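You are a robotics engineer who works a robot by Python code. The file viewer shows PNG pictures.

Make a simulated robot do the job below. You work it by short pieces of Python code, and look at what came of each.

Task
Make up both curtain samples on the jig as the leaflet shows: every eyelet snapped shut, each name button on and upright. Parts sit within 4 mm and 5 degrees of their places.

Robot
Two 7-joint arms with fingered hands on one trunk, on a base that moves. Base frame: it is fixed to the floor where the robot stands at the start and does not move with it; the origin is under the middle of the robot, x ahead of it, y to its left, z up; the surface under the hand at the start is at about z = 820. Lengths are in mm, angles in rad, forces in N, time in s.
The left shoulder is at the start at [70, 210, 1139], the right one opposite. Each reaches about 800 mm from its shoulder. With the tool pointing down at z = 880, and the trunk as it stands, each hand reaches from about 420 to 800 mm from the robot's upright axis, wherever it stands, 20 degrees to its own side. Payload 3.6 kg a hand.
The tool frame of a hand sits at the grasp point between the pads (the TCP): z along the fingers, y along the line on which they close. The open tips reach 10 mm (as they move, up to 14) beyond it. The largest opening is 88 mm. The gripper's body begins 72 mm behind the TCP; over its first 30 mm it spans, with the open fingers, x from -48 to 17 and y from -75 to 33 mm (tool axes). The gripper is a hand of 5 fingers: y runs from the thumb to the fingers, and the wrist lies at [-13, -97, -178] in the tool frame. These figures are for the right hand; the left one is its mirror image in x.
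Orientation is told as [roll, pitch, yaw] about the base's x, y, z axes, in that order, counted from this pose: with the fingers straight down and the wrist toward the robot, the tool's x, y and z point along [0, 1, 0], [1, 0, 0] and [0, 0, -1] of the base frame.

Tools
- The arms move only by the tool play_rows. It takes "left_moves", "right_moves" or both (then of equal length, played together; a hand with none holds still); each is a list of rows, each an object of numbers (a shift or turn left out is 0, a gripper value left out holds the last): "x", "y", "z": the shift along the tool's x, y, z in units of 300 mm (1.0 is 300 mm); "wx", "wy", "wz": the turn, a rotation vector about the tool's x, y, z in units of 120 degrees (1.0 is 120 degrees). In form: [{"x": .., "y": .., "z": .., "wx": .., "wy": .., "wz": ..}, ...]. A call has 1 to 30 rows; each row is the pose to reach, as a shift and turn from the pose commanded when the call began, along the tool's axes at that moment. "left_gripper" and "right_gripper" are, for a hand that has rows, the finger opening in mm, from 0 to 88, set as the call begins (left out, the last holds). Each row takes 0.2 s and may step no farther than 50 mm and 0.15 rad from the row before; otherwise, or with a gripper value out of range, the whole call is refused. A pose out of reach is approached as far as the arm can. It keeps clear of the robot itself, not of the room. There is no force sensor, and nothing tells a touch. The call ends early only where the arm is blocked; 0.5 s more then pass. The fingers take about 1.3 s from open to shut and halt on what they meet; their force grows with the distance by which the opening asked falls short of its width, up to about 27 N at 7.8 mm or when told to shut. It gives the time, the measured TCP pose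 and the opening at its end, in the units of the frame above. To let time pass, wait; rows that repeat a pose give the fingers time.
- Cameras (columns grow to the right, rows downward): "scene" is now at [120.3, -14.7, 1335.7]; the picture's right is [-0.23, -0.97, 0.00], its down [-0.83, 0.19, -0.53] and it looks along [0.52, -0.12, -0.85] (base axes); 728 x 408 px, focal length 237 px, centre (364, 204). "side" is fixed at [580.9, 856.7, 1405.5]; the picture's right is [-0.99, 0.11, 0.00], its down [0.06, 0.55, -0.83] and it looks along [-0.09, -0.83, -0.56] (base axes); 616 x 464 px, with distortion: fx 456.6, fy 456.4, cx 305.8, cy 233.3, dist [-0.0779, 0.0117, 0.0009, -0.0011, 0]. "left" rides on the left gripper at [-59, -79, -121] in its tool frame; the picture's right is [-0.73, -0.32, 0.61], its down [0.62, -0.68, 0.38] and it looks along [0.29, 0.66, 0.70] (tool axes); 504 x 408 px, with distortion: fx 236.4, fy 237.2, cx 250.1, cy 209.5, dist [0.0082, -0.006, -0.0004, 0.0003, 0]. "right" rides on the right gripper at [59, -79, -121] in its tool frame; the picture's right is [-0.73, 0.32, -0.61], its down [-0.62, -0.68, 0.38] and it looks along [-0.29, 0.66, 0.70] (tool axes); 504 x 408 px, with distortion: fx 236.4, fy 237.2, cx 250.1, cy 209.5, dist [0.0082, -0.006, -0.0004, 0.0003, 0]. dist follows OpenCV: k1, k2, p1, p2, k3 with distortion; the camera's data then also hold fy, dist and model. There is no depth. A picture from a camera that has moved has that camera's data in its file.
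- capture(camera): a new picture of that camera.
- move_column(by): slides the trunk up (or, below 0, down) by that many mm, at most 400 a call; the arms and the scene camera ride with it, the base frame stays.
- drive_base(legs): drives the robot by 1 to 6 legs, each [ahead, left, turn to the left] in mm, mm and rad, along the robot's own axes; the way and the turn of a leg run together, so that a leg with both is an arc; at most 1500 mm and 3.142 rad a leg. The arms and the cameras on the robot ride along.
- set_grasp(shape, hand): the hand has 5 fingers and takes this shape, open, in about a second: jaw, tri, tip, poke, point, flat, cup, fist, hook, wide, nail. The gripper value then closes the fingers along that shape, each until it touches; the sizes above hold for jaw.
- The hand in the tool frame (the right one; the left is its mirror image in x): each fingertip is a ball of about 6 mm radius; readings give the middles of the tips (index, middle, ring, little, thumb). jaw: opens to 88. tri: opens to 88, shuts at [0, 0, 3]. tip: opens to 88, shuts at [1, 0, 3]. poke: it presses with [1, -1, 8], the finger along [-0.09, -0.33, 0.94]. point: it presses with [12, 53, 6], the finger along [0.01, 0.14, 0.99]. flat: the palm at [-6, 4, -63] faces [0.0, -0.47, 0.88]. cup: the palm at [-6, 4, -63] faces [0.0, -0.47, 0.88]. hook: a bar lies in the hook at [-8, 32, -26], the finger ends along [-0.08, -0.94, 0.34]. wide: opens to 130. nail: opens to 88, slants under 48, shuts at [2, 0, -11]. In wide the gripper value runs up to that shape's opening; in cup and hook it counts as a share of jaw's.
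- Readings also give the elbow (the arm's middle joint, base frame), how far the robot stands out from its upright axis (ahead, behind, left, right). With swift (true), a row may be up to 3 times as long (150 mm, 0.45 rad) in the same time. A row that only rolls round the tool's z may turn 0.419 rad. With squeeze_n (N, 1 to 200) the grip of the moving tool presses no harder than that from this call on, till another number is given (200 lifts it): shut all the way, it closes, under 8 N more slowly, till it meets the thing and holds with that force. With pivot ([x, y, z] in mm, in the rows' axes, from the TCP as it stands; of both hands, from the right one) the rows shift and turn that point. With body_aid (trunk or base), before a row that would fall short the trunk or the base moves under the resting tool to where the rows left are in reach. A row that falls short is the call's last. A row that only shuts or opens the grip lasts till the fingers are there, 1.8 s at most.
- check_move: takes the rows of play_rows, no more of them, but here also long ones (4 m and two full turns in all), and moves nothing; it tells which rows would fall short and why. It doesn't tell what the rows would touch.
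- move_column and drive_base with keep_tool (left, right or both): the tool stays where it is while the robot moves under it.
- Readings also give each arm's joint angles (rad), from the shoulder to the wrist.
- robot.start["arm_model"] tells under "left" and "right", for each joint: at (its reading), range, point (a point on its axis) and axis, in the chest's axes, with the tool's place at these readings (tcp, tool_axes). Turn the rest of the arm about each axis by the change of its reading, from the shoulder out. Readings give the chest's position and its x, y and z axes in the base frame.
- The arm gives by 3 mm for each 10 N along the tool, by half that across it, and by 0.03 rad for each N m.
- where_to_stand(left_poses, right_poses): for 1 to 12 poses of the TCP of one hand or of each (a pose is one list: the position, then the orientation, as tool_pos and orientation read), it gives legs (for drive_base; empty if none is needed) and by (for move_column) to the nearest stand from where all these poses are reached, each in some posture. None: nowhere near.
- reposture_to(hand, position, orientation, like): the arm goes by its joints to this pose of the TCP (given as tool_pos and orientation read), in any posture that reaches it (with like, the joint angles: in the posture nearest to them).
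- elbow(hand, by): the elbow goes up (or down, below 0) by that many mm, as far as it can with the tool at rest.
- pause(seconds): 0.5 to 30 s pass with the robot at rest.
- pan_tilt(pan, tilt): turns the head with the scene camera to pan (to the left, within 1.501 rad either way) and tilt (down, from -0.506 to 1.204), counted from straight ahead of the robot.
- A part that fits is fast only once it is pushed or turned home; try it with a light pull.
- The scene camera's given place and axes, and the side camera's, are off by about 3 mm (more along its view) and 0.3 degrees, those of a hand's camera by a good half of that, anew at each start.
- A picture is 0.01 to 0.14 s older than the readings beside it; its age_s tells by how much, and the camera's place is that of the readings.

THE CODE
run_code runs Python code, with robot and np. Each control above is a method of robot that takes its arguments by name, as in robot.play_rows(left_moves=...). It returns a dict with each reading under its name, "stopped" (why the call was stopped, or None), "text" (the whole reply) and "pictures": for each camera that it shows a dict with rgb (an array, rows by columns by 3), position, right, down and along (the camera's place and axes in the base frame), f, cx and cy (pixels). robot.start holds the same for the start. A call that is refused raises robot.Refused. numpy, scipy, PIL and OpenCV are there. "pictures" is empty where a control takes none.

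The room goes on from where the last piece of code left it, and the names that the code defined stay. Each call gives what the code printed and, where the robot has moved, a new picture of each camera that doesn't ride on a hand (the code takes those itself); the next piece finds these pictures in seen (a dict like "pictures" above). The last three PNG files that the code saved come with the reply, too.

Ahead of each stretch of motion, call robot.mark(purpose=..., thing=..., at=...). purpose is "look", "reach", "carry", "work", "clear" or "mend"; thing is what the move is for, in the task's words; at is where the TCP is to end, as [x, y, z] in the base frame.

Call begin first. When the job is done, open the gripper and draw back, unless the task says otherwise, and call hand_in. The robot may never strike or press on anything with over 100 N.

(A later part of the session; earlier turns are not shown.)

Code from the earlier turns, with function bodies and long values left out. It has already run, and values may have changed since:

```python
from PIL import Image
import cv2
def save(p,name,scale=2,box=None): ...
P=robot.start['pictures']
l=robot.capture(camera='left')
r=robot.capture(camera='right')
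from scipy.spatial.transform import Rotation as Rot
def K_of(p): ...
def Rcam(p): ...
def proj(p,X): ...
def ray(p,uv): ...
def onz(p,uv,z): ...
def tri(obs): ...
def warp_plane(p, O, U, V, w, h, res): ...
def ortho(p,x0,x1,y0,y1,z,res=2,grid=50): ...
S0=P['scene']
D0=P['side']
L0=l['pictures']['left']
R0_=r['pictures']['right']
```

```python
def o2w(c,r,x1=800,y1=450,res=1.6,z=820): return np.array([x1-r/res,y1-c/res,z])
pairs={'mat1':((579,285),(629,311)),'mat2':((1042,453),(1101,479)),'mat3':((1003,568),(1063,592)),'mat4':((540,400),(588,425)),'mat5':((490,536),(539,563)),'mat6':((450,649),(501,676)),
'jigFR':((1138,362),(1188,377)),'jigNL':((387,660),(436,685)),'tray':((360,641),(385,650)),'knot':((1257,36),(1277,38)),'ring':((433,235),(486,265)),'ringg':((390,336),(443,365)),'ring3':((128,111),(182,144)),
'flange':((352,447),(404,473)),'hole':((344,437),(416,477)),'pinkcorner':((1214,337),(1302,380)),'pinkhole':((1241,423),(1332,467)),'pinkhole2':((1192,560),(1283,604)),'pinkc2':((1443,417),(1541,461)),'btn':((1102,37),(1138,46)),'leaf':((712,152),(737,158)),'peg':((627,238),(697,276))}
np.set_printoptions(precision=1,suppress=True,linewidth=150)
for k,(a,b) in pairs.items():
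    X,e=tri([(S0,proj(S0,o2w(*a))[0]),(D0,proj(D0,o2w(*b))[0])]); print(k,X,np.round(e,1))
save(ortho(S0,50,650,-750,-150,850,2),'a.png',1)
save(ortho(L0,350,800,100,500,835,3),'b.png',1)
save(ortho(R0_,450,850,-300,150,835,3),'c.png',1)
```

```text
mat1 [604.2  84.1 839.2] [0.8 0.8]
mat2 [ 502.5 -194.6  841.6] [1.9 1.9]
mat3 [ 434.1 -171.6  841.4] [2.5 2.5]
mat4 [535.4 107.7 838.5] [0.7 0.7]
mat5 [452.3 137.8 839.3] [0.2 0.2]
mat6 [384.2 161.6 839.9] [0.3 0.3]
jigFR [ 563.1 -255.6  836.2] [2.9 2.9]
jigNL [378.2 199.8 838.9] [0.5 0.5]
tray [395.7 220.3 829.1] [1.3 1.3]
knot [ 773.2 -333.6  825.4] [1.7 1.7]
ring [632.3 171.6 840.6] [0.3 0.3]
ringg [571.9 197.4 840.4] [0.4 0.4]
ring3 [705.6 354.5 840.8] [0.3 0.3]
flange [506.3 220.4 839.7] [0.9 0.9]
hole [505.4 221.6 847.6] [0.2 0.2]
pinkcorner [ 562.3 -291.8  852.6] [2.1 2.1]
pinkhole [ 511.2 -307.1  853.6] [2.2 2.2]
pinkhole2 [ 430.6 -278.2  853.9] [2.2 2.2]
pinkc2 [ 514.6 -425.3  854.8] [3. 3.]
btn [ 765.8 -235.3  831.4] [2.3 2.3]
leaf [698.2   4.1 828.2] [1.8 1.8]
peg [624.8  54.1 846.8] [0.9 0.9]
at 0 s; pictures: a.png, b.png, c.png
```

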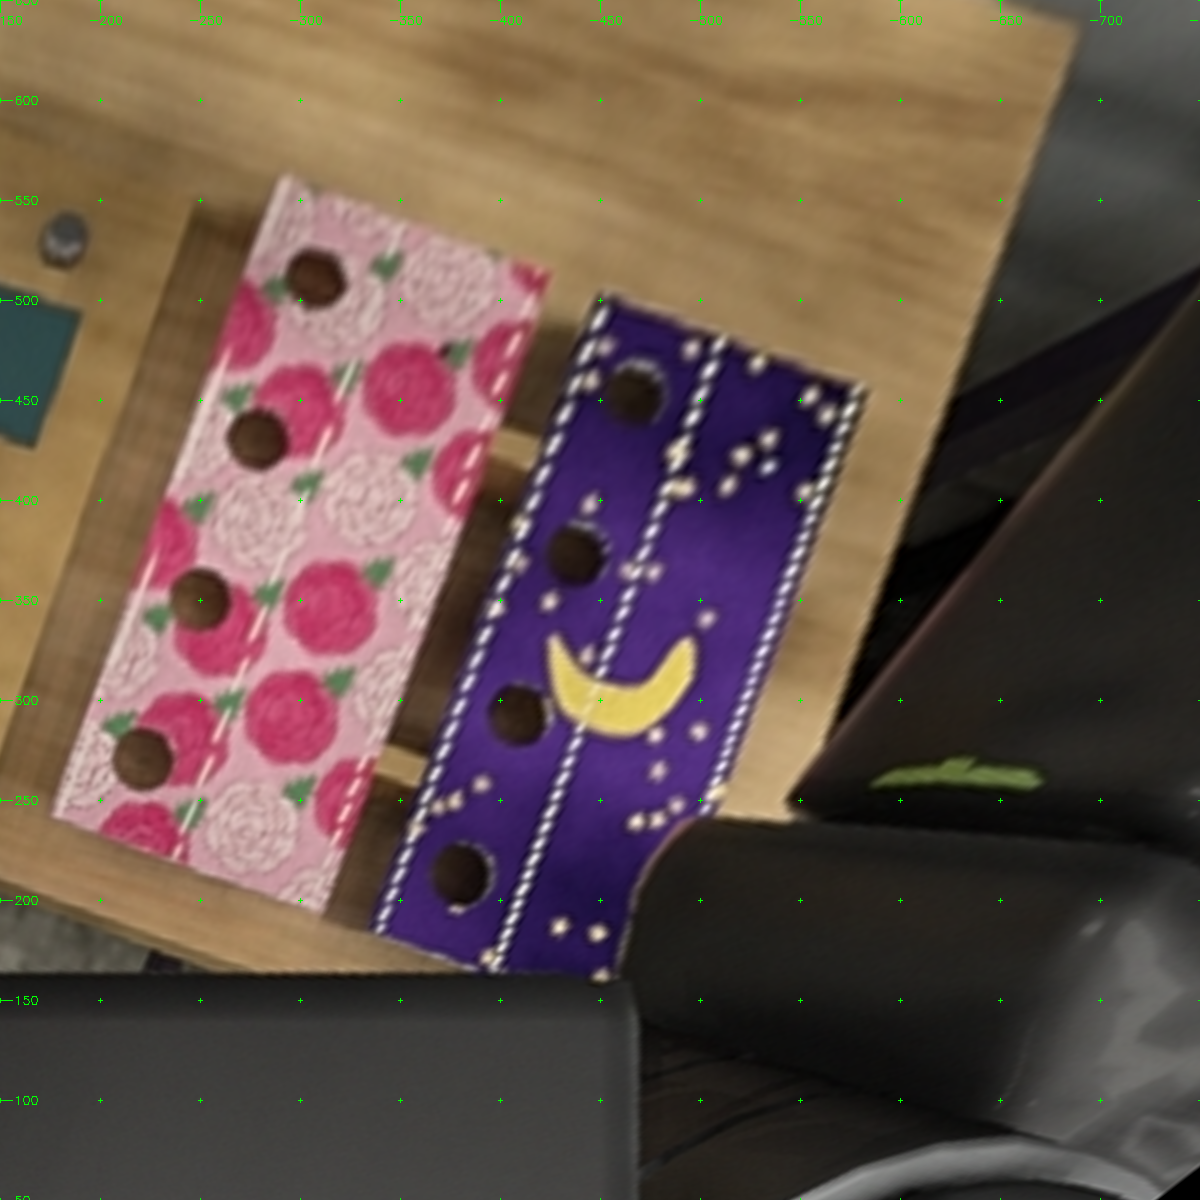

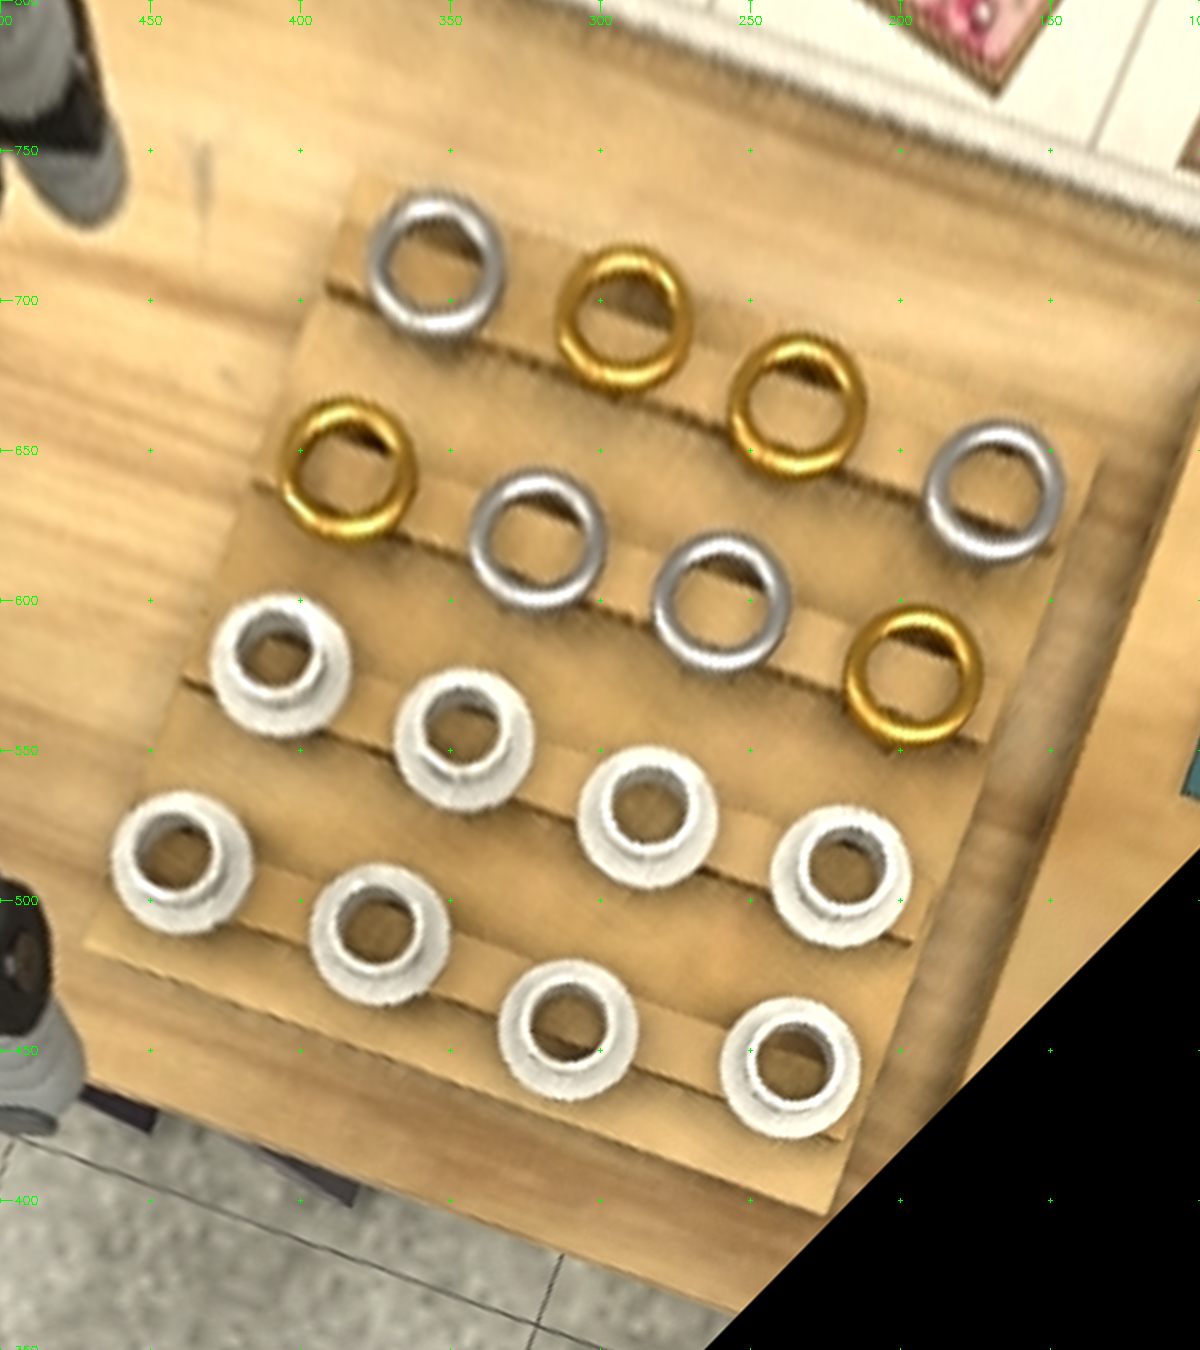

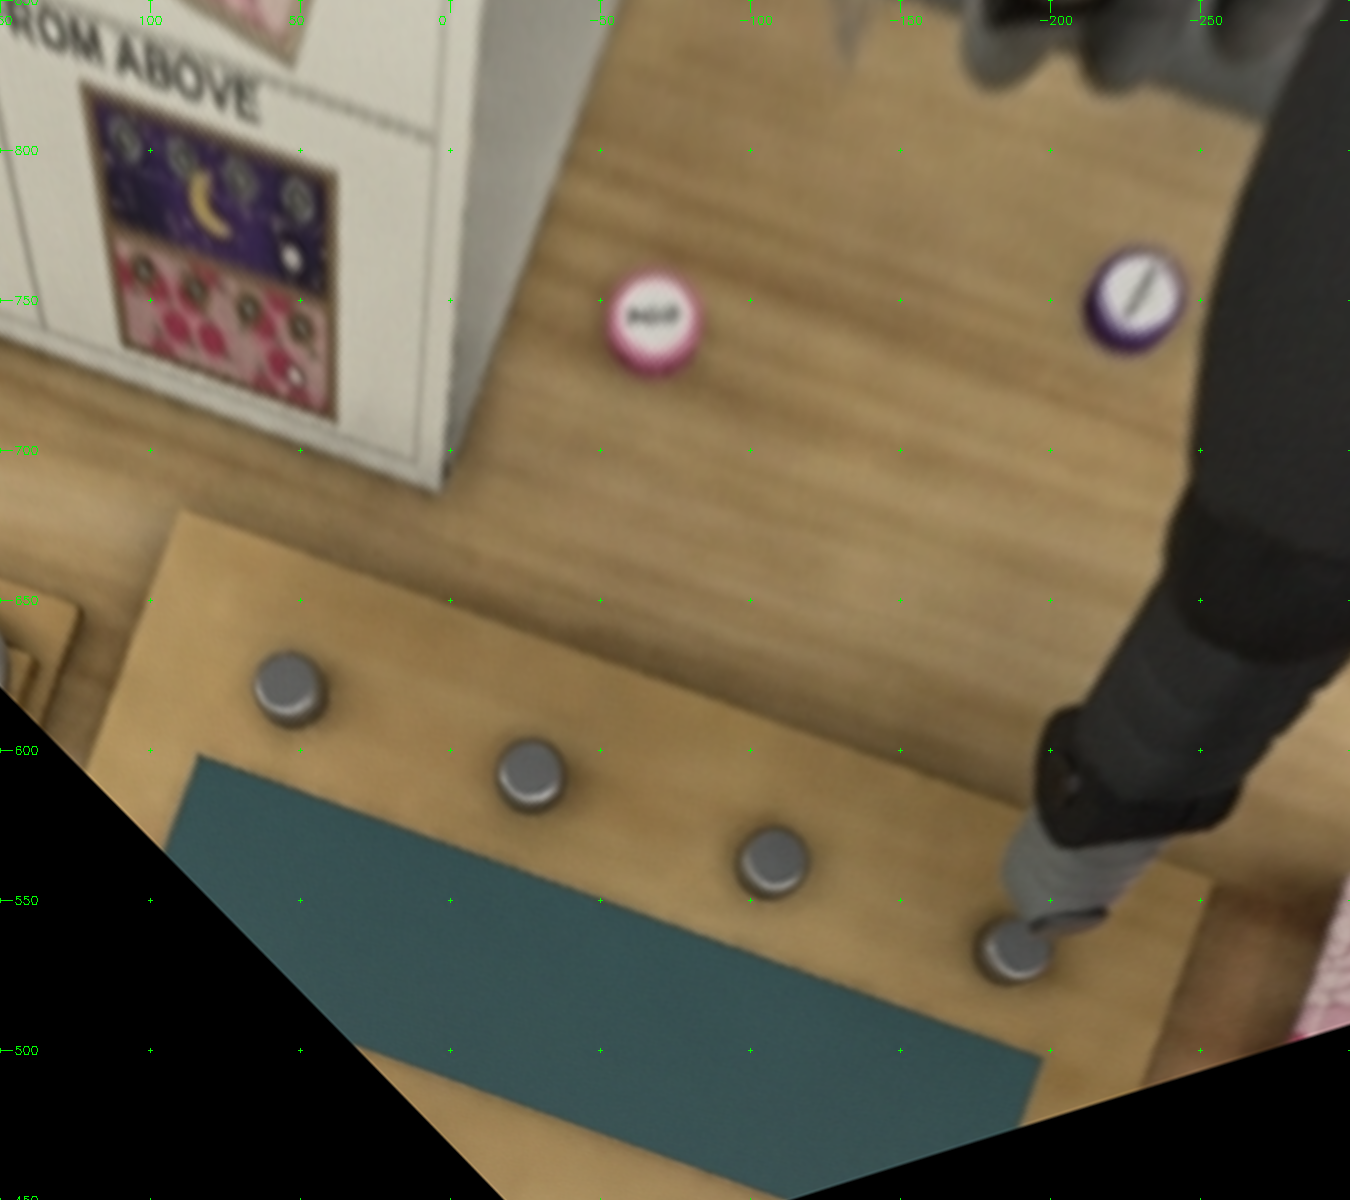

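```python
R0=np.array([[0,1,0],[1,0,0],[0,0,-1.]]).T
def Rof(o): return Rot.from_euler('xyz',o).as_matrix()@R0
def Oof(R): return Rot.from_matrix(R@R0.T).as_euler('xyz')
TH=np.arctan2(-(604.2-502.5),(84.1+194.6)); print(np.degrees(TH))
U=np.array([np.cos(TH),np.sin(TH),0]);V=np.array([-np.sin(TH),np.cos(TH),0])
def T2W(u,v,z): return u*U+v*V+np.array([0,0,z])
def W2T(X): X=np.array(X,float); return np.stack([X@U,X@V,X[...,2]],-1)
pegs0=[onz(S0,proj(S0,o2w(*c)),843)[0] for c in [(629,243),(762,292),(895,341),(1028,389),(539,495),(672,544),(805,593),(938,641)]]
print(W2T(np.array(pegs0)))
def l2w(c,r): return onz(L0,proj(L0,[800-r/3,500-c/3,835]),838)[0]
bases0=[l2w(*c) for c in [(841,877),(648,817),(464,741),(281,665),(790,1068),(568,1030),(380,935),(182,862)]]
rings0=[l2w(*c) for c in [(994,491),(797,406),(624,318),(437,264),(913,675),(721,602),(538,539),(347,470)]]
print(W2T(np.array(bases0)));print(W2T(np.array(rings0)))
for yaw in [0,-0.35,-0.7,-1.0]:
    poses=[list(map(float,[p[0],p[1],850,0,0,yaw])) for p in [pegs0[0],pegs0[3],pegs0[4],pegs0[7],bases0[4],bases0[7],rings0[0],rings0[3]]]
    print(yaw,robot.where_to_stand(left_poses=poses)['text'])
print([m for m in dir(robot) if not m.startswith('_')])
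```

```text
-20.047455966435074
[[568.3 264.5 843. ]
 [568.1 179.9 843. ]
 [567.8  95.3 843. ]
 [568.1  10.8 843. ]
 [408.6 263.4 843. ]
 [408.3 178.8 843. ]
 [408.   94.2 843. ]
 [408.3   9.7 843. ]]
[[400.2 380.7 838. ]
 [396.9 447.4 838. ]
 [399.7 513.2 838. ]
 [402.5 578.6 838. ]
 [335.  374.9 838. ]
 [321.7 448.1 838. ]
 [329.9 517.3 838. ]
 [330.1 587.1 838. ]]
[[537.4 376.9 838. ]
 [541.5 447.7 838. ]
 [549.2 511.4 838. ]
 [544.8 575.6 838. ]
 [471.1 381.2 838. ]
 [472.  449.1 838. ]
 [470.8 513.1 838. ]
 [470.6 580.2 838. ]]
0 legs: [[75.0, -75.0, 0.0]]
by: 0.0
-0.35 legs: [[75.0, 0.0, 0.0]]
by: 0.0
-0.7 legs: [[225.0, 0.0, 0.0]]
by: 100.0
-1.0 legs: [[225.0, 75.0, 0.0]]
by: 100.0
['Refused', 'start']
at 0 s; pictures: scene, side
```

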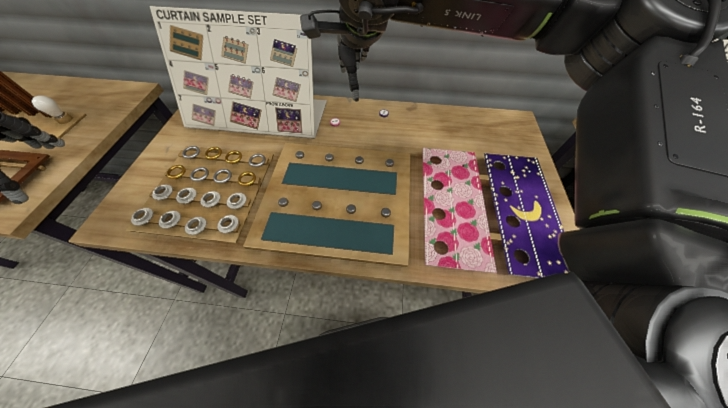

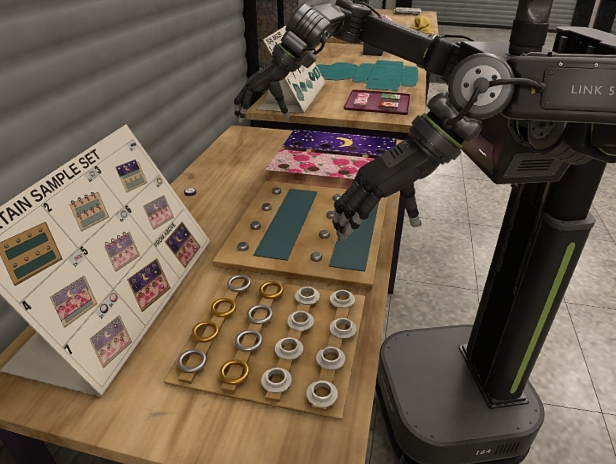

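```python
AM=robot.start['arm_model']
def rodr(a,t):
    K=np.array([[0,-a[2],a[1]],[a[2],0,-a[0]],[-a[1],a[0],0]]);return np.eye(3)+np.sin(t)*K+(1-np.cos(t))*K@K
_AM={h:dict(ax=[np.array(a)/np.linalg.norm(a) for a in AM[h]['axis']],pt=np.array(AM[h]['point']),at=np.array(AM[h]['at']),rg=np.array(AM[h]['range'])) for h in AM}
def fk(h,q,full=False):
    m=_AM[h];R=np.eye(3);t=np.zeros(3);pts=[];axs=[]
    for i in range(7):
        pts.append(R@m['pt'][i]+t);axs.append(R@m['ax'][i])
        Ri=rodr(m['ax'][i],q[i]-m['at'][i]);ti=m['pt'][i]-Ri@m['pt'][i]
        t=R@ti+t;R=R@Ri
    p=R@np.array(AM[h]['tcp'])+t;Rt=R@np.array(AM[h]['tool_axes']).T
    return (p,Rt,np.array(pts),np.array(axs)) if full else (p,Rt)
def ik(h,pw,Rw,stand,q0,it=80):
    # stand = x,y,heading,chest z
    Rc=rodr([0,0,1],stand[2]);pc=Rc.T@(np.array(pw)-np.array([stand[0],stand[1],stand[3]]));Rg=Rc.T@Rw
    rg=_AM[h]['rg'];q=np.array(q0,float);mid=rg.mean(1);half=(rg[:,1]-rg[:,0])/2
    for k in range(it):
        p,R,pts,axs=fk(h,q,True)
        e=np.r_[(pc-p)/300,Rot.from_matrix(Rg@R.T).as_rotvec()]
        J=np.vstack([np.cross(axs,p-pts).T/300,axs.T])
        Jp=J.T@np.linalg.inv(J@J.T+1e-3*np.eye(6))
        mg=np.minimum(q-rg[:,0],rg[:,1]-q)
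        g=-np.sign(q-mid)*np.exp(-mg/0.2)*(0.3 if k<it-15 else 0)
        dq=Jp@e+(np.eye(7)-np.linalg.pinv(J)@J)@g
        dq*=min(1,0.3/(np.abs(dq).max()+1e-9));q=np.clip(q+dq,rg[:,0],rg[:,1])
    p,R,pts,axs=fk(h,q,True)
    err=np.linalg.norm(pc-p)+300*np.linalg.norm(Rot.from_matrix(Rg@R.T).as_rotvec())
    return q,err,np.minimum(q-rg[:,0],rg[:,1]-q).min(),Rc@pts[3]+np.array([stand[0],stand[1],stand[3]])
qL=np.array(robot.start['left_joint angles']);qR=np.array(robot.start['right_joint angles'])
tg={'pFL':pegs0[0],'pFR':pegs0[3],'pNL':pegs0[4],'pNR':pegs0[7],'bNR':bases0[4],'bNL':bases0[7],'rFR':rings0[0],'rFL':rings0[3]}
for stand in [(3,2,0,1139),(3,2,TH,1139),(3,2,TH,1239),(40,100,TH,1139)]:
    print(stand)
    for k,p in tg.items():
        s=''
        for yaw in [0.7,0.35,0,-0.35,-0.7,-1.05,-1.4]:
            q,e,m,el=ik('left',[p[0],p[1],848],Rof([0,0,yaw]),stand,qL)
            s+=' %5.2f'%m if e<2 else '   -- '
        print(k,s)
```

```text
(3, 2, 0, 1139)
pFL    --    --    --    --    --    --    -- 
pFR    --    --    --    --    --    --    -- 
pNL    --    --    --    --   0.01  0.01   -- 
pNR    --    --    --    --    --    --    -- 
bNR   0.05  0.12  0.18  0.23  0.24  0.52  0.43
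bNL   0.24  0.30  0.56  0.58  0.46  0.31  0.12
rFR    --    --    --    --    --    --    -- 
rFL    --    --    --    --    --    --    -- 
(3, 2, np.float64(-0.34989411326287384), 1139)
pFL    --    --   0.02  0.05  0.06   --    -- 
pFR    --    --    --    --    --    --    -- 
pNL   0.03  0.13  0.11  0.13  0.20  0.30  0.43
pNR    --    --    --    --    --    --    -- 
bNR    --   0.01  0.03  0.10  0.21  0.33  0.46
bNL   0.53  0.57  0.60  0.64  0.57  0.43  0.18
rFR   0.07  0.13  0.18  0.20  0.17  0.03   -- 
rFL   0.06  0.11  0.54  0.53  0.39   --    -- 
(3, 2, np.float64(-0.34989411326287384), 1239)
pFL    --    --    --    --    --    --    -- 
pFR    --    --    --    --    --    --    -- 
pNL    --    --    --   0.34  0.40  0.50  0.62
pNR    --    --    --    --    --    --    -- 
bNR    --   0.18  0.25  0.31  0.41  0.52  0.64
bNL   0.64  0.75  0.84  0.40  0.12   --   0.25
rFR    --    --    --    --    --   0.58  0.43
rFL    --   0.55  0.68  0.64   --    --    -- 
(40, 100, np.float64(-0.34989411326287384), 1139)
pFL    --    --    --    --    --    --    -- 
pFR    --    --    --    --    --    --    -- 
pNL    --    --    --   0.03  0.09  0.14  0.14
pNR    --    --    --    --    --    --    -- 
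bNR    --    --    --    --    --   0.08  0.20
bNL   0.22  0.23  0.30  0.40  0.53  0.60  0.47
rFR    --   0.02  0.07  0.11  0.13  0.07   -- 
rFL   0.10  0.16  0.20  0.20  0.53  0.40  0.21
at 0 s; pictures: none, as the robot has not moved
```

```python
def gam(im,g=0.6): return (255*(im/255.)**g).astype(np.uint8)
save(gam(S0['rgb']),'a.png',2.2,(0,150,728,408))
save(gam(D0['rgb']),'b.png',3.5,(330,100,616,464))
save(gam(L0['rgb']),'c.png',4,(150,270,504,408))
print(W2T(onz(S0,[(245,296),(205,290),(0,232),(230,281),(468,296)],0)))
print(W2T(onz(S0,[(68,240),(183,110),(530,110)],823)))
```

```text
[[ 296.5  687.1    0. ]
 [ 300.5  913.6    0. ]
 [ 477.6 2330.7    0. ]
 [ 362.2  799.2    0. ]
 [ 438.1 -496.4    0. ]]
[[ 256.5  736.1  823. ]
 [ 736.1  717.4  823. ]
 [ 877.7 -450.2  823. ]]
at 0 s; pictures: a.png, b.png, c.png
```

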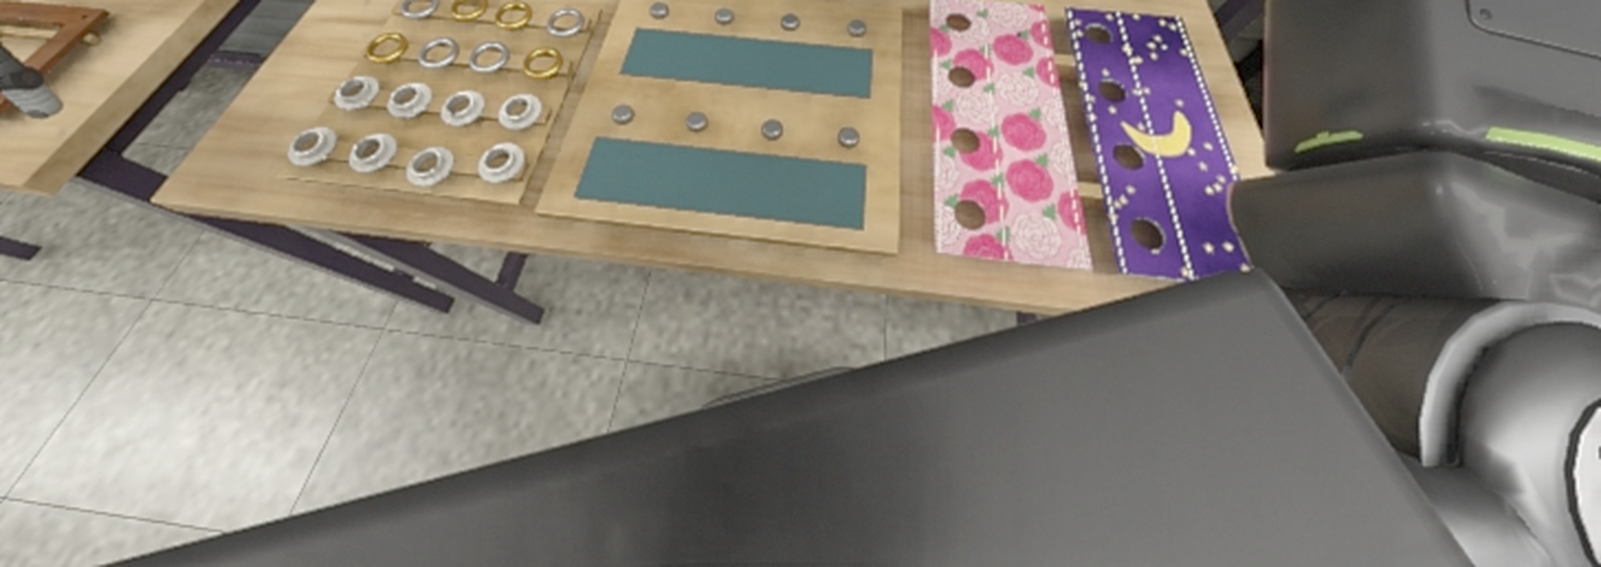

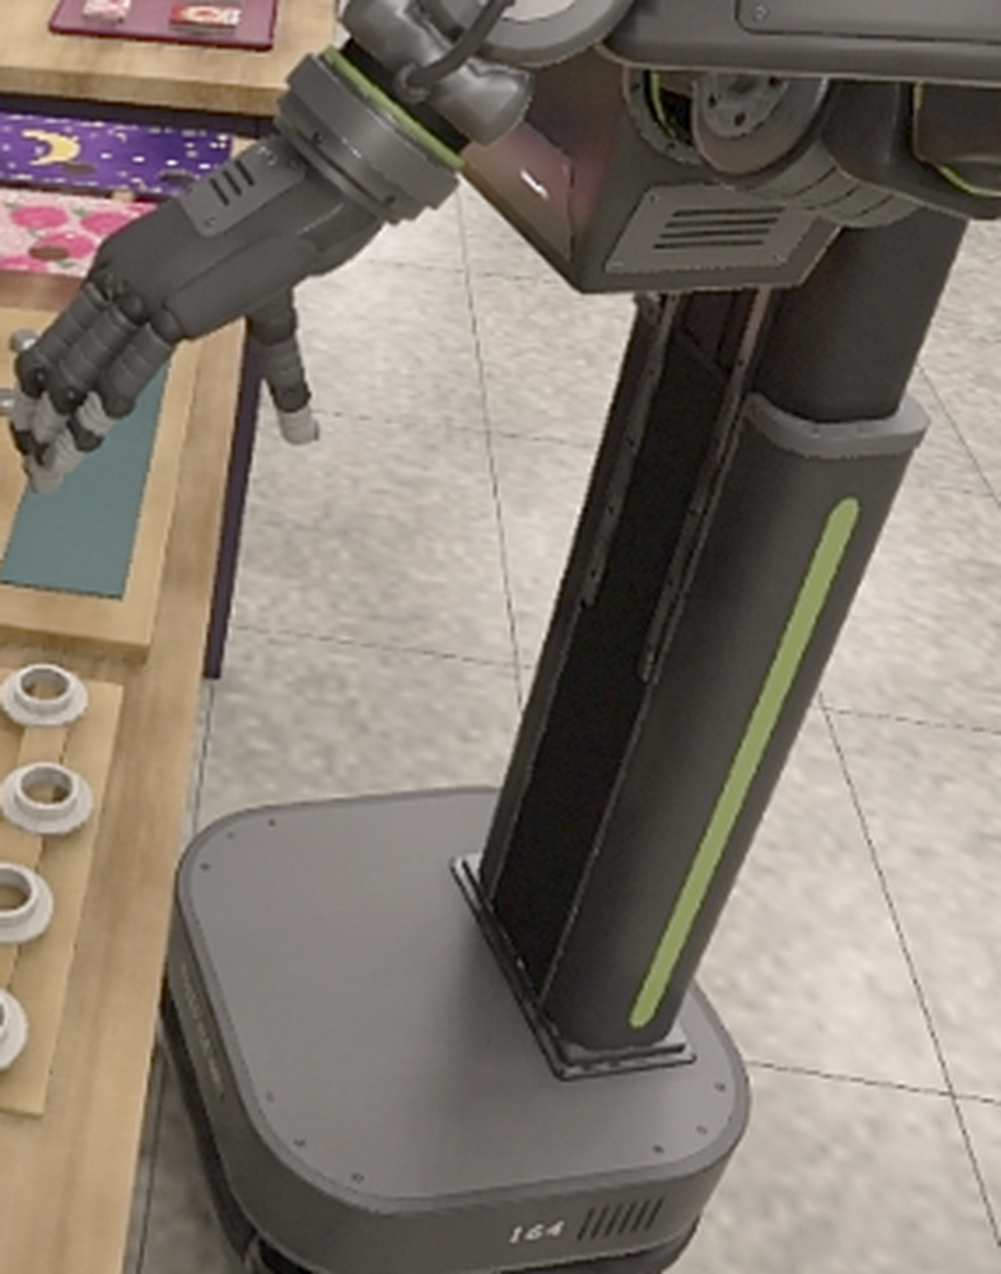

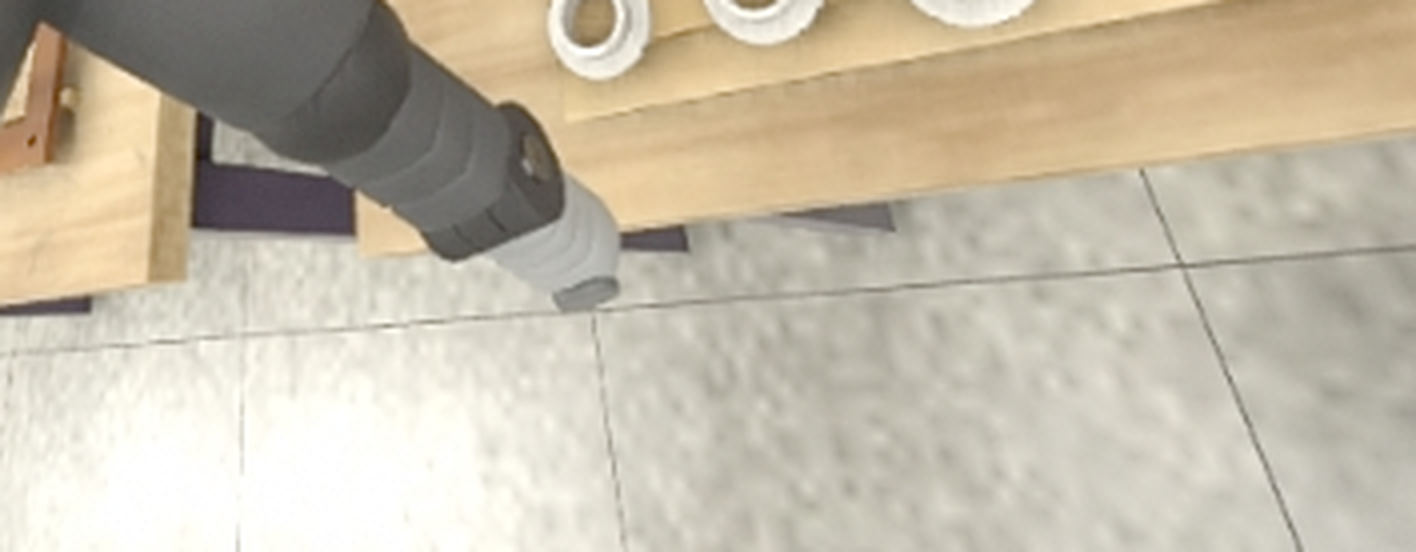

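```python
import time
def best(h,p,yaws,stand,q0,z=848):
    out=[]
    for yaw in yaws:
        q,e,m,el=ik(h,[p[0],p[1],z],Rof([0,0,yaw]),stand,q0,50)
        out.append(m if e<2 else -1)
    return out
t=time.time()
for (u,v,hd,z) in [(150,100,TH,1139),(150,100,TH,1200),(150,170,TH-0.3,1180),(120,150,TH-0.45,1180),(150,60,TH,1220)]:
    w=T2W(u,v,0);stand=(w[0],w[1],hd,z);print(u,v,round(hd,2),z)
    yaws=TH+np.array([0.35,0,-0.35,-0.7,-1.05])
    for k,p in tg.items(): print('  ',k,np.round(best('left',p,yaws,stand,qL),2).tolist())
print(time.time()-t)
```

```text
150 100 -0.35 1139
   pFL [-1.0, 0.05, 0.1, 0.14, 0.15]
   pFR [-1, -1, -1, -1, -1]
   pNL [-1, -1, -1, -1, -1]
   pNR [-1, -1, -1, -1, -1]
   bNR [-1, -1, -1, -1, -1]
   bNL [0.15, 0.19, 0.2, 0.27, 0.38]
   rFR [0.06, 0.08, 0.16, 0.27, 0.39]
   rFL [0.44, 0.54, 0.68, 0.59, 0.41]
150 100 -0.35 1200
   pFL [-1.0, -1.0, -1.0, -1.0, 0.47]
   pFR [-1, -1, -1, -1, -1]
   pNL [-1, -1, -1, -1, -1]
   pNR [-1, -1, -1, -1, -1]
   bNR [-1.0, -1.0, -1.0, -1.0, 0.03]
   bNL [0.26, 0.36, 0.31, 0.38, 0.47]
   rFR [0.07, 0.2, 0.27, 0.37, 0.49]
   rFL [0.55, 0.64, 0.78, 0.51, 0.49]
150 170 -0.65 1180
   pFL [-1.0, -1.0, 0.07, 0.12, 0.21]
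   pFR [-1, -1, -1, -1, -1]
   pNL [-1, -1, -1, -1, -1]
   pNR [-1, -1, -1, -1, -1]
   bNR [-1, -1, -1, -1, -1]
   bNL [0.1, -1.0, -1.0, -1.0, 0.09]
   rFR [-1.0, -1.0, 0.01, 0.1, 0.21]
   rFL [0.26, 0.35, 0.47, 0.51, 0.51]
120 150 -0.8 1180
   pFL [0.04, 0.03, 0.07, 0.14, 0.24]
   pFR [-1, -1, -1, -1, -1]
   pNL [-1, -1, -1, -1, -1]
   pNR [-1, -1, -1, -1, -1]
   bNR [-1, -1, -1, -1, -1]
   bNL [-1.0, 0.2, -1.0, -1.0, 0.0]
   rFR [-1.0, 0.01, 0.08, 0.18, 0.29]
   rFL [0.38, 0.35, 0.34, 0.35, 0.43]
150 60 -0.35 1220
   pFL [-1.0, -1.0, -1.0, 0.43, 0.54]
   pFR [-1, -1, -1, -1, -1]
   pNL [-1.0, -1.0, -1.0, 0.0, 0.08]
   pNR [-1, -1, -1, -1, -1]
   bNR [-1.0, -1.0, 0.03, 0.1, 0.17]
   bNL [0.33, 0.55, 0.34, 0.36, 0.4]
   rFR [0.24, 0.3, 0.38, 0.49, 0.62]
   rFL [0.71, 0.82, 0.5, 0.37, 0.39]
2.5528857707977295
at 0 s; pictures: none, as the robot has not moved
```

```python
t=time.time()
res=[]
for u in [60,120,180]:
  for v in [-120,-40,40]:
    for hd in [TH+0.3,TH,TH-0.3]:
      for z in [1100,1180]:
        w=T2W(u,v,0);stand=(w[0],w[1],hd,z)
        yaws=TH+np.array([0.35,-0.2,-0.75])
        M=np.array([best('left',tg[k],yaws,stand,qL) for k in ['pFR','pNR','bNL','rFL']])
        res.append((M.max(1).min(),M.min(0).max(),u,v,round(hd-TH,2),z,np.round(M,2).tolist()))
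res.sort(key=lambda r:-r[0])
for r_ in res[:10]: print(r_)
print(time.time()-t)
for k in ['pFR','pNR']:
    w=T2W(150,100,0);print(ik('left',[*tg[k][:2],848],Rof([0,0,TH-0.7]),(w[0],w[1],TH,1139),qL))
```

```text
(np.float64(-1.0), np.float64(-1.0), 60, -120, np.float64(0.3), 1100, [[-1.0, -1.0, -1.0], [-1.0, -1.0, -1.0], [0.7, 0.3, -1.0], [-1.0, -1.0, -1.0]])
(np.float64(-1.0), np.float64(-1.0), 60, -120, np.float64(0.3), 1180, [[-1.0, -1.0, -1.0], [-1.0, -1.0, -1.0], [0.83, 0.4, -1.0], [-1.0, -1.0, -1.0]])
(np.float64(-1.0), np.float64(-1.0), 60, -120, np.float64(0.0), 1100, [[-1.0, 0.04, 0.09], [-1.0, -1.0, -1.0], [0.58, 0.38, -1.0], [0.49, -1.0, -1.0]])
(np.float64(-1.0), np.float64(-1.0), 60, -120, np.float64(0.0), 1180, [[-1.0, -1.0, -1.0], [-1.0, -1.0, 0.1], [0.52, 0.13, -1.0], [0.6, -1.0, -1.0]])
(np.float64(-1.0), np.float64(-1.0), 60, -120, np.float64(-0.3), 1100, [[0.2, 0.22, 0.34], [-1.0, -1.0, -1.0], [0.21, 0.23, -1.0], [0.64, -1.0, -1.0]])
(np.float64(-1.0), np.float64(-1.0), 60, -120, np.float64(-0.3), 1180, [[0.01, 0.09, 0.44], [-1.0, -1.0, -1.0], [0.25, 0.24, -1.0], [-1.0, -1.0, -1.0]])
(np.float64(-1.0), np.float64(-1.0), 60, -40, np.float64(0.3), 1100, [[-1.0, -1.0, -1.0], [-1.0, -1.0, -1.0], [0.77, 0.61, 0.12], [-1.0, -1.0, -1.0]])
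(np.float64(-1.0), np.float64(-1.0), 60, -40, np.float64(0.3), 1180, [[-1.0, -1.0, -1.0], [-1.0, -1.0, -1.0], [0.87, 0.69, 0.23], [-1.0, -1.0, -1.0]])
(np.float64(-1.0), np.float64(-1.0), 60, -40, np.float64(0.0), 1100, [[-1.0, -1.0, -1.0], [-1.0, -1.0, 0.0], [0.44, 0.52, 0.21], [0.6, 0.43, -1.0]])
(np.float64(-1.0), np.float64(-1.0), 60, -40, np.float64(0.0), 1180, [[-1.0, -1.0, -1.0], [-1.0, -1.0, -1.0], [0.61, 0.48, 0.28], [0.75, 0.54, -1.0]])
8.2490394115448
(array([-1.2,  2.6,  1. ,  2.1,  0.7, -0.9,  1.7]), np.float64(320.79959666601997), np.float64(0.0), array([ 598.5,  266.7, 1235.9]))
(array([-1.2,  2.6,  1. ,  2.5,  0.5, -1.4,  2.1]), np.float64(467.8899222372445), np.float64(0.0), array([ 598.2,  266.3, 1236.9]))
at 0 s; pictures: none, as the robot has not moved
```

```python
def _sub3(a1,a2,a3,R):
    # R = rot(a1,t1) rot(a2,t2) rot(a3,t3), batch R (n,3,3); returns list of 2 (n,3)
    tgt=R@a3
    A=a1@a3-(a1@a2)*(a2@a3);B=a1@np.cross(a2,a3);C=tgt@a1-(a1@a2)*(a2@a3)
    ph=np.arctan2(B,A);ac=np.arccos(np.clip(C/np.hypot(A,B),-1,1));out=[]
    def ang(a,p,q):
        p=p-np.outer(p@a,a);q=q-np.outer(q@a,a);return np.arctan2(np.cross(p,q)@a,(p*q).sum(1))
    for s in (1,-1):
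        t2=ph+s*ac;R2=Rot.from_rotvec(np.outer(t2,a2)).as_matrix()
        t1=ang(a1,R2@a3,tgt);R1=Rot.from_rotvec(np.outer(t1,a1)).as_matrix()
        R3=np.transpose(R1@R2,(0,2,1))@R;n=np.cross(a3,a2)
        t3=ang(a3,np.tile(n,(len(R),1)),R3@n);out.append(np.c_[t1,t2,t3])
    return out
def ikall(h,pw,Rw,stand,n=72):
    m=_AM[h];Rc=rodr([0,0,1],stand[2]);pc=Rc.T@(np.array(pw,float)-np.array([stand[0],stand[1],stand[3]]));Rg=Rc.T@Rw
    Rt0=np.array(AM[h]['tool_axes']).T;u_,s_,v_=np.linalg.svd(Rt0);Rt0=u_@v_
    Sh=m['pt'][1];E=m['pt'][3];W0=m['pt'][5];a4=m['ax'][3]
    Rtot=Rg@Rt0.T;Wg=pc+Rtot@(W0-np.array(AM[h]['tcp']));d=np.linalg.norm(Wg-Sh)
    qs=np.linspace(0.3,m['rg'][3,1],60);ds=np.linalg.norm(E+Rot.from_rotvec(np.outer(qs-m['at'][3],a4)).apply(W0-E)-Sh,axis=1)
    if d>ds.max() or d<ds.min(): return np.zeros((0,7)),np.zeros(0),np.zeros((0,3))
    q4=np.interp(d,ds[::-1],qs[::-1]);R4=rodr(a4,q4-m['at'][3]);w=E+R4@(W0-E)-Sh
    g=(Wg-Sh)/d;w/=np.linalg.norm(w);c=np.cross(w,g);Ra=rodr(c/np.linalg.norm(c),np.arctan2(np.linalg.norm(c),w@g))
    Rs=Rot.from_rotvec(np.outer(np.linspace(-np.pi,np.pi,n,endpoint=False),g)).as_matrix()@Ra
    Rw_=np.transpose(Rs@R4,(0,2,1))@Rtot;Q=[];EL=[]
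    for a in _sub3(*m['ax'][:3],Rs):
        for b in _sub3(*m['ax'][4:],Rw_):
            q=np.c_[a,np.full(n,q4-m['at'][3]),b]+m['at'];mid=m['rg'].mean(1);q=(q-mid+np.pi)%(2*np.pi)-np.pi+mid;Q.append(q);EL.append((Sh+Rs@(E-Sh))@Rc.T+np.array([stand[0],stand[1],stand[3]]))
    Q=np.vstack(Q);EL=np.vstack(EL);mg=np.minimum(Q-m['rg'][:,0],m['rg'][:,1]-Q).min(1);k=mg>0
    return Q[k],mg[k],EL[k]
def bestm(h,p,R,stand):
    Q,mg,EL=ikall(h,p,R,stand);return (mg.max(),Q[mg.argmax()],EL[mg.argmax()]) if len(mg) else (-1,None,None)
print(bestm('left',robot.start['left_tool_pos'],Rof([0,0,0]),(3,0,0,1139)))
t=time.time();res=[]
for u in [-40,20,80]:
  for v in [-60,20,100]:
    for hd in [TH+0.35,TH,TH-0.35]:
      for z in [1139,1240]:
        w=T2W(u,v,0);stand=(w[0],w[1],hd,z)
        yaws=TH+np.array([0.35,-0.15,-0.65])
        M=np.array([[bestm('left',[*tg[k][:2],848],Rof([0,0,y]),stand)[0] for y in yaws] for k in ['pFR','pNR','bNL','rFL']])
        res.append((round(M.max(1).min(),2),round(M.min(0).max(),2),u,v,round(hd-TH,2),z,np.round(M,2).tolist()))
res.sort(key=lambda r:-r[0])
for r_ in res[:14]: print(*r_)
print(time.time()-t)
```

```text
(np.float64(0.37524732446533227), array([ 0.3,  2. , -0.1,  2.1, -1.5,  1. , -2.6]), array([  62.4,  494.7, 1255.2]))
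0.58 0.19 -40 20 0.0 1240 [[0.36, 0.57, 0.66], [0.19, 0.29, 0.58], [0.87, 0.93, 0.65], [0.76, -1.0, -1.0]]
0.51 0.51 -40 100 0.0 1139 [[0.19, 0.4, 0.51], [0.15, 0.34, 0.53], [0.42, 0.57, 0.77], [0.67, 0.79, 0.53]]
0.48 0.32 -40 20 0.0 1139 [[0.34, 0.51, 0.7], [0.24, 0.32, 0.48], [0.68, 0.75, 0.64], [0.75, 0.67, -1.0]]
0.45 0.2 20 20 0.0 1240 [[0.28, 0.49, 0.74], [0.13, 0.2, 0.45], [0.75, 0.83, 0.72], [0.97, 0.79, -1.0]]
0.44 0.44 20 100 0.0 1139 [[0.2, 0.41, 0.59], [0.11, 0.26, 0.44], [0.29, 0.45, 0.63], [0.65, 0.79, 0.62]]
0.43 0.13 80 -60 0.35 1240 [[0.29, 0.51, 0.63], [0.13, 0.22, 0.43], [1.07, 0.82, 0.39], [0.59, -1.0, -1.0]]
0.42 0.42 -40 100 -0.35 1240 [[0.3, 0.47, 0.75], [0.11, 0.2, 0.42], [0.51, 0.67, 0.72], [1.02, 0.8, 0.64]]
0.42 0.18 80 20 0.35 1240 [[0.13, 0.34, 0.42], [0.04, 0.18, 0.45], [0.74, 0.92, 0.66], [0.89, 0.81, -1.0]]
0.41 0.32 -40 100 0.0 1240 [[0.12, 0.33, 0.41], [0.14, 0.32, 0.54], [0.6, 0.76, 0.88], [0.86, 0.92, 0.31]]
0.41 0.41 20 100 0.0 1240 [[0.21, 0.41, 0.55], [0.06, 0.23, 0.41], [0.48, 0.64, 0.83], [0.84, 1.0, 0.71]]
0.4 0.17 -40 20 -0.35 1240 [[0.28, 0.51, 0.79], [0.08, 0.17, 0.4], [0.7, 0.75, 0.49], [0.99, 0.65, -1.0]]
0.38 0.17 -40 -60 0.0 1139 [[0.34, 0.55, 0.72], [0.17, 0.31, 0.38], [0.79, 0.79, 0.26], [0.41, -1.0, -1.0]]
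0.37 0.08 20 -60 0.0 1240 [[0.31, 0.52, 0.79], [0.08, 0.2, 0.37], [0.86, 0.85, 0.36], [0.63, -1.0, -1.0]]
0.35 0.35 -40 100 -0.35 1139 [[0.25, 0.4, 0.63], [0.15, 0.22, 0.35], [0.39, 0.39, 0.43], [0.83, 0.85, 0.65]]
0.7322568893432617
at 0 s; pictures: none, as the robot has not moved
```

```python
ST=dict(robot.start); LOG=[]
def upd(r):
    global ST
    for k,v in r.items():
        if k not in('pictures','text'): ST[k]=v
    if r.get('stopped'): print('STOPPED',r['stopped'])
    return r
def pose(h): return np.array(ST[h+'_tool_pos'],float),Rof(ST[h+'_orientation'])
def stand_now():
    x,y,hd=ST['robot x, y, heading'];c=ST['chest position'];return (c[0],c[1],hd,c[2])
def cap(c,tag=''):
    r=robot.capture(camera=c);p=dict(r['pictures'][c]);p['cam']=c;p['tag']=tag;p['st']=dict(ST);LOG.append(p);return p
def leg_to(u,v,hd):
    x,y,h0=ST['robot x, y, heading'];d=T2W(u,v,0)[:2]-np.array([x,y]);th=hd-h0
    d=rodr([0,0,1],-(h0+th/2))[:2,:2]@d/np.sinc(th/2/np.pi)
    return [float(d[0]),float(d[1]),float(th)]
for p,c in [(S0,'scene'),(D0,'side'),(L0,'left'),(R0_,'right')]:
    p=dict(p);p['cam']=c;p['tag']='start';p['st']=dict(ST);LOG.append(p)
robot.mark(purpose='reach',thing='eyelet bases on the tray',at=T2W(397,451,1085).tolist())
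r=upd(robot.drive_base(legs=[leg_to(-30,80,TH)]))
r=upd(robot.set_grasp(shape='tri',hand='left'));print(r['text'])
a=cap('left','s1');b=cap('right','s1');save(a,'l.png');save(b,'r.png')
print(robot.capture(camera='left').keys())
```

```text
clock: 2.8
left_tool_pos: [525.8, 290.0, 1085.6]
left_orientation: [-0.001, 0.002, -0.343]
left_grip_width: 86.5
left_shape: tri
left_fingertips: [[-7.1, 48.5, 2.2], [6.6, 49.7, 2.6], [21.9, -6.7, -41.8], [32.3, -6.9, -45.4], [-0.5, -49.5, 1.6]]
left_joint angles: [0.312, 2.033, -0.15, 2.145, 1.71, -0.918, 0.572]
left_elbow: [214.2, 521.7, 1275.9]
right_tool_pos: [493.3, -190.7, 1069.2]
right_orientation: [-0.004, 0.001, -0.343]
right_grip_width: 87.6
right_shape: jaw
right_fingertips: [[4.7, 48.5, 1.9], [-9.1, 50.8, 3.0], [-22.9, 50.1, -0.4], [-36.2, 47.6, -16.0], [-0.2, -50.4, 0.9]]
right_joint angles: [1.885, 0.609, -1.623, 1.787, -1.894, 1.398, -1.929]
right_elbow: [180.7, -367.9, 1223.2]
trunk travel left (down, up): [-675.0, 265.0]
robot x, y, heading: [-2.0, 82.6, -0.34]
stands out: [625.0, 267.0, 564.0, 424.0]
chest position: [-1.3, 83.2, 1139.8]
chest axes: [[0.9418, -0.336, -0.0023], [0.336, 0.9418, -0.0008], [0.0024, 0.0, 1.0]]
head pan, tilt: [-0.23, 1.011]
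dict_keys(['stopped', 'text', 'taken', 'pictures'])
at 3 s; pictures: scene, side, l.png, r.png
```

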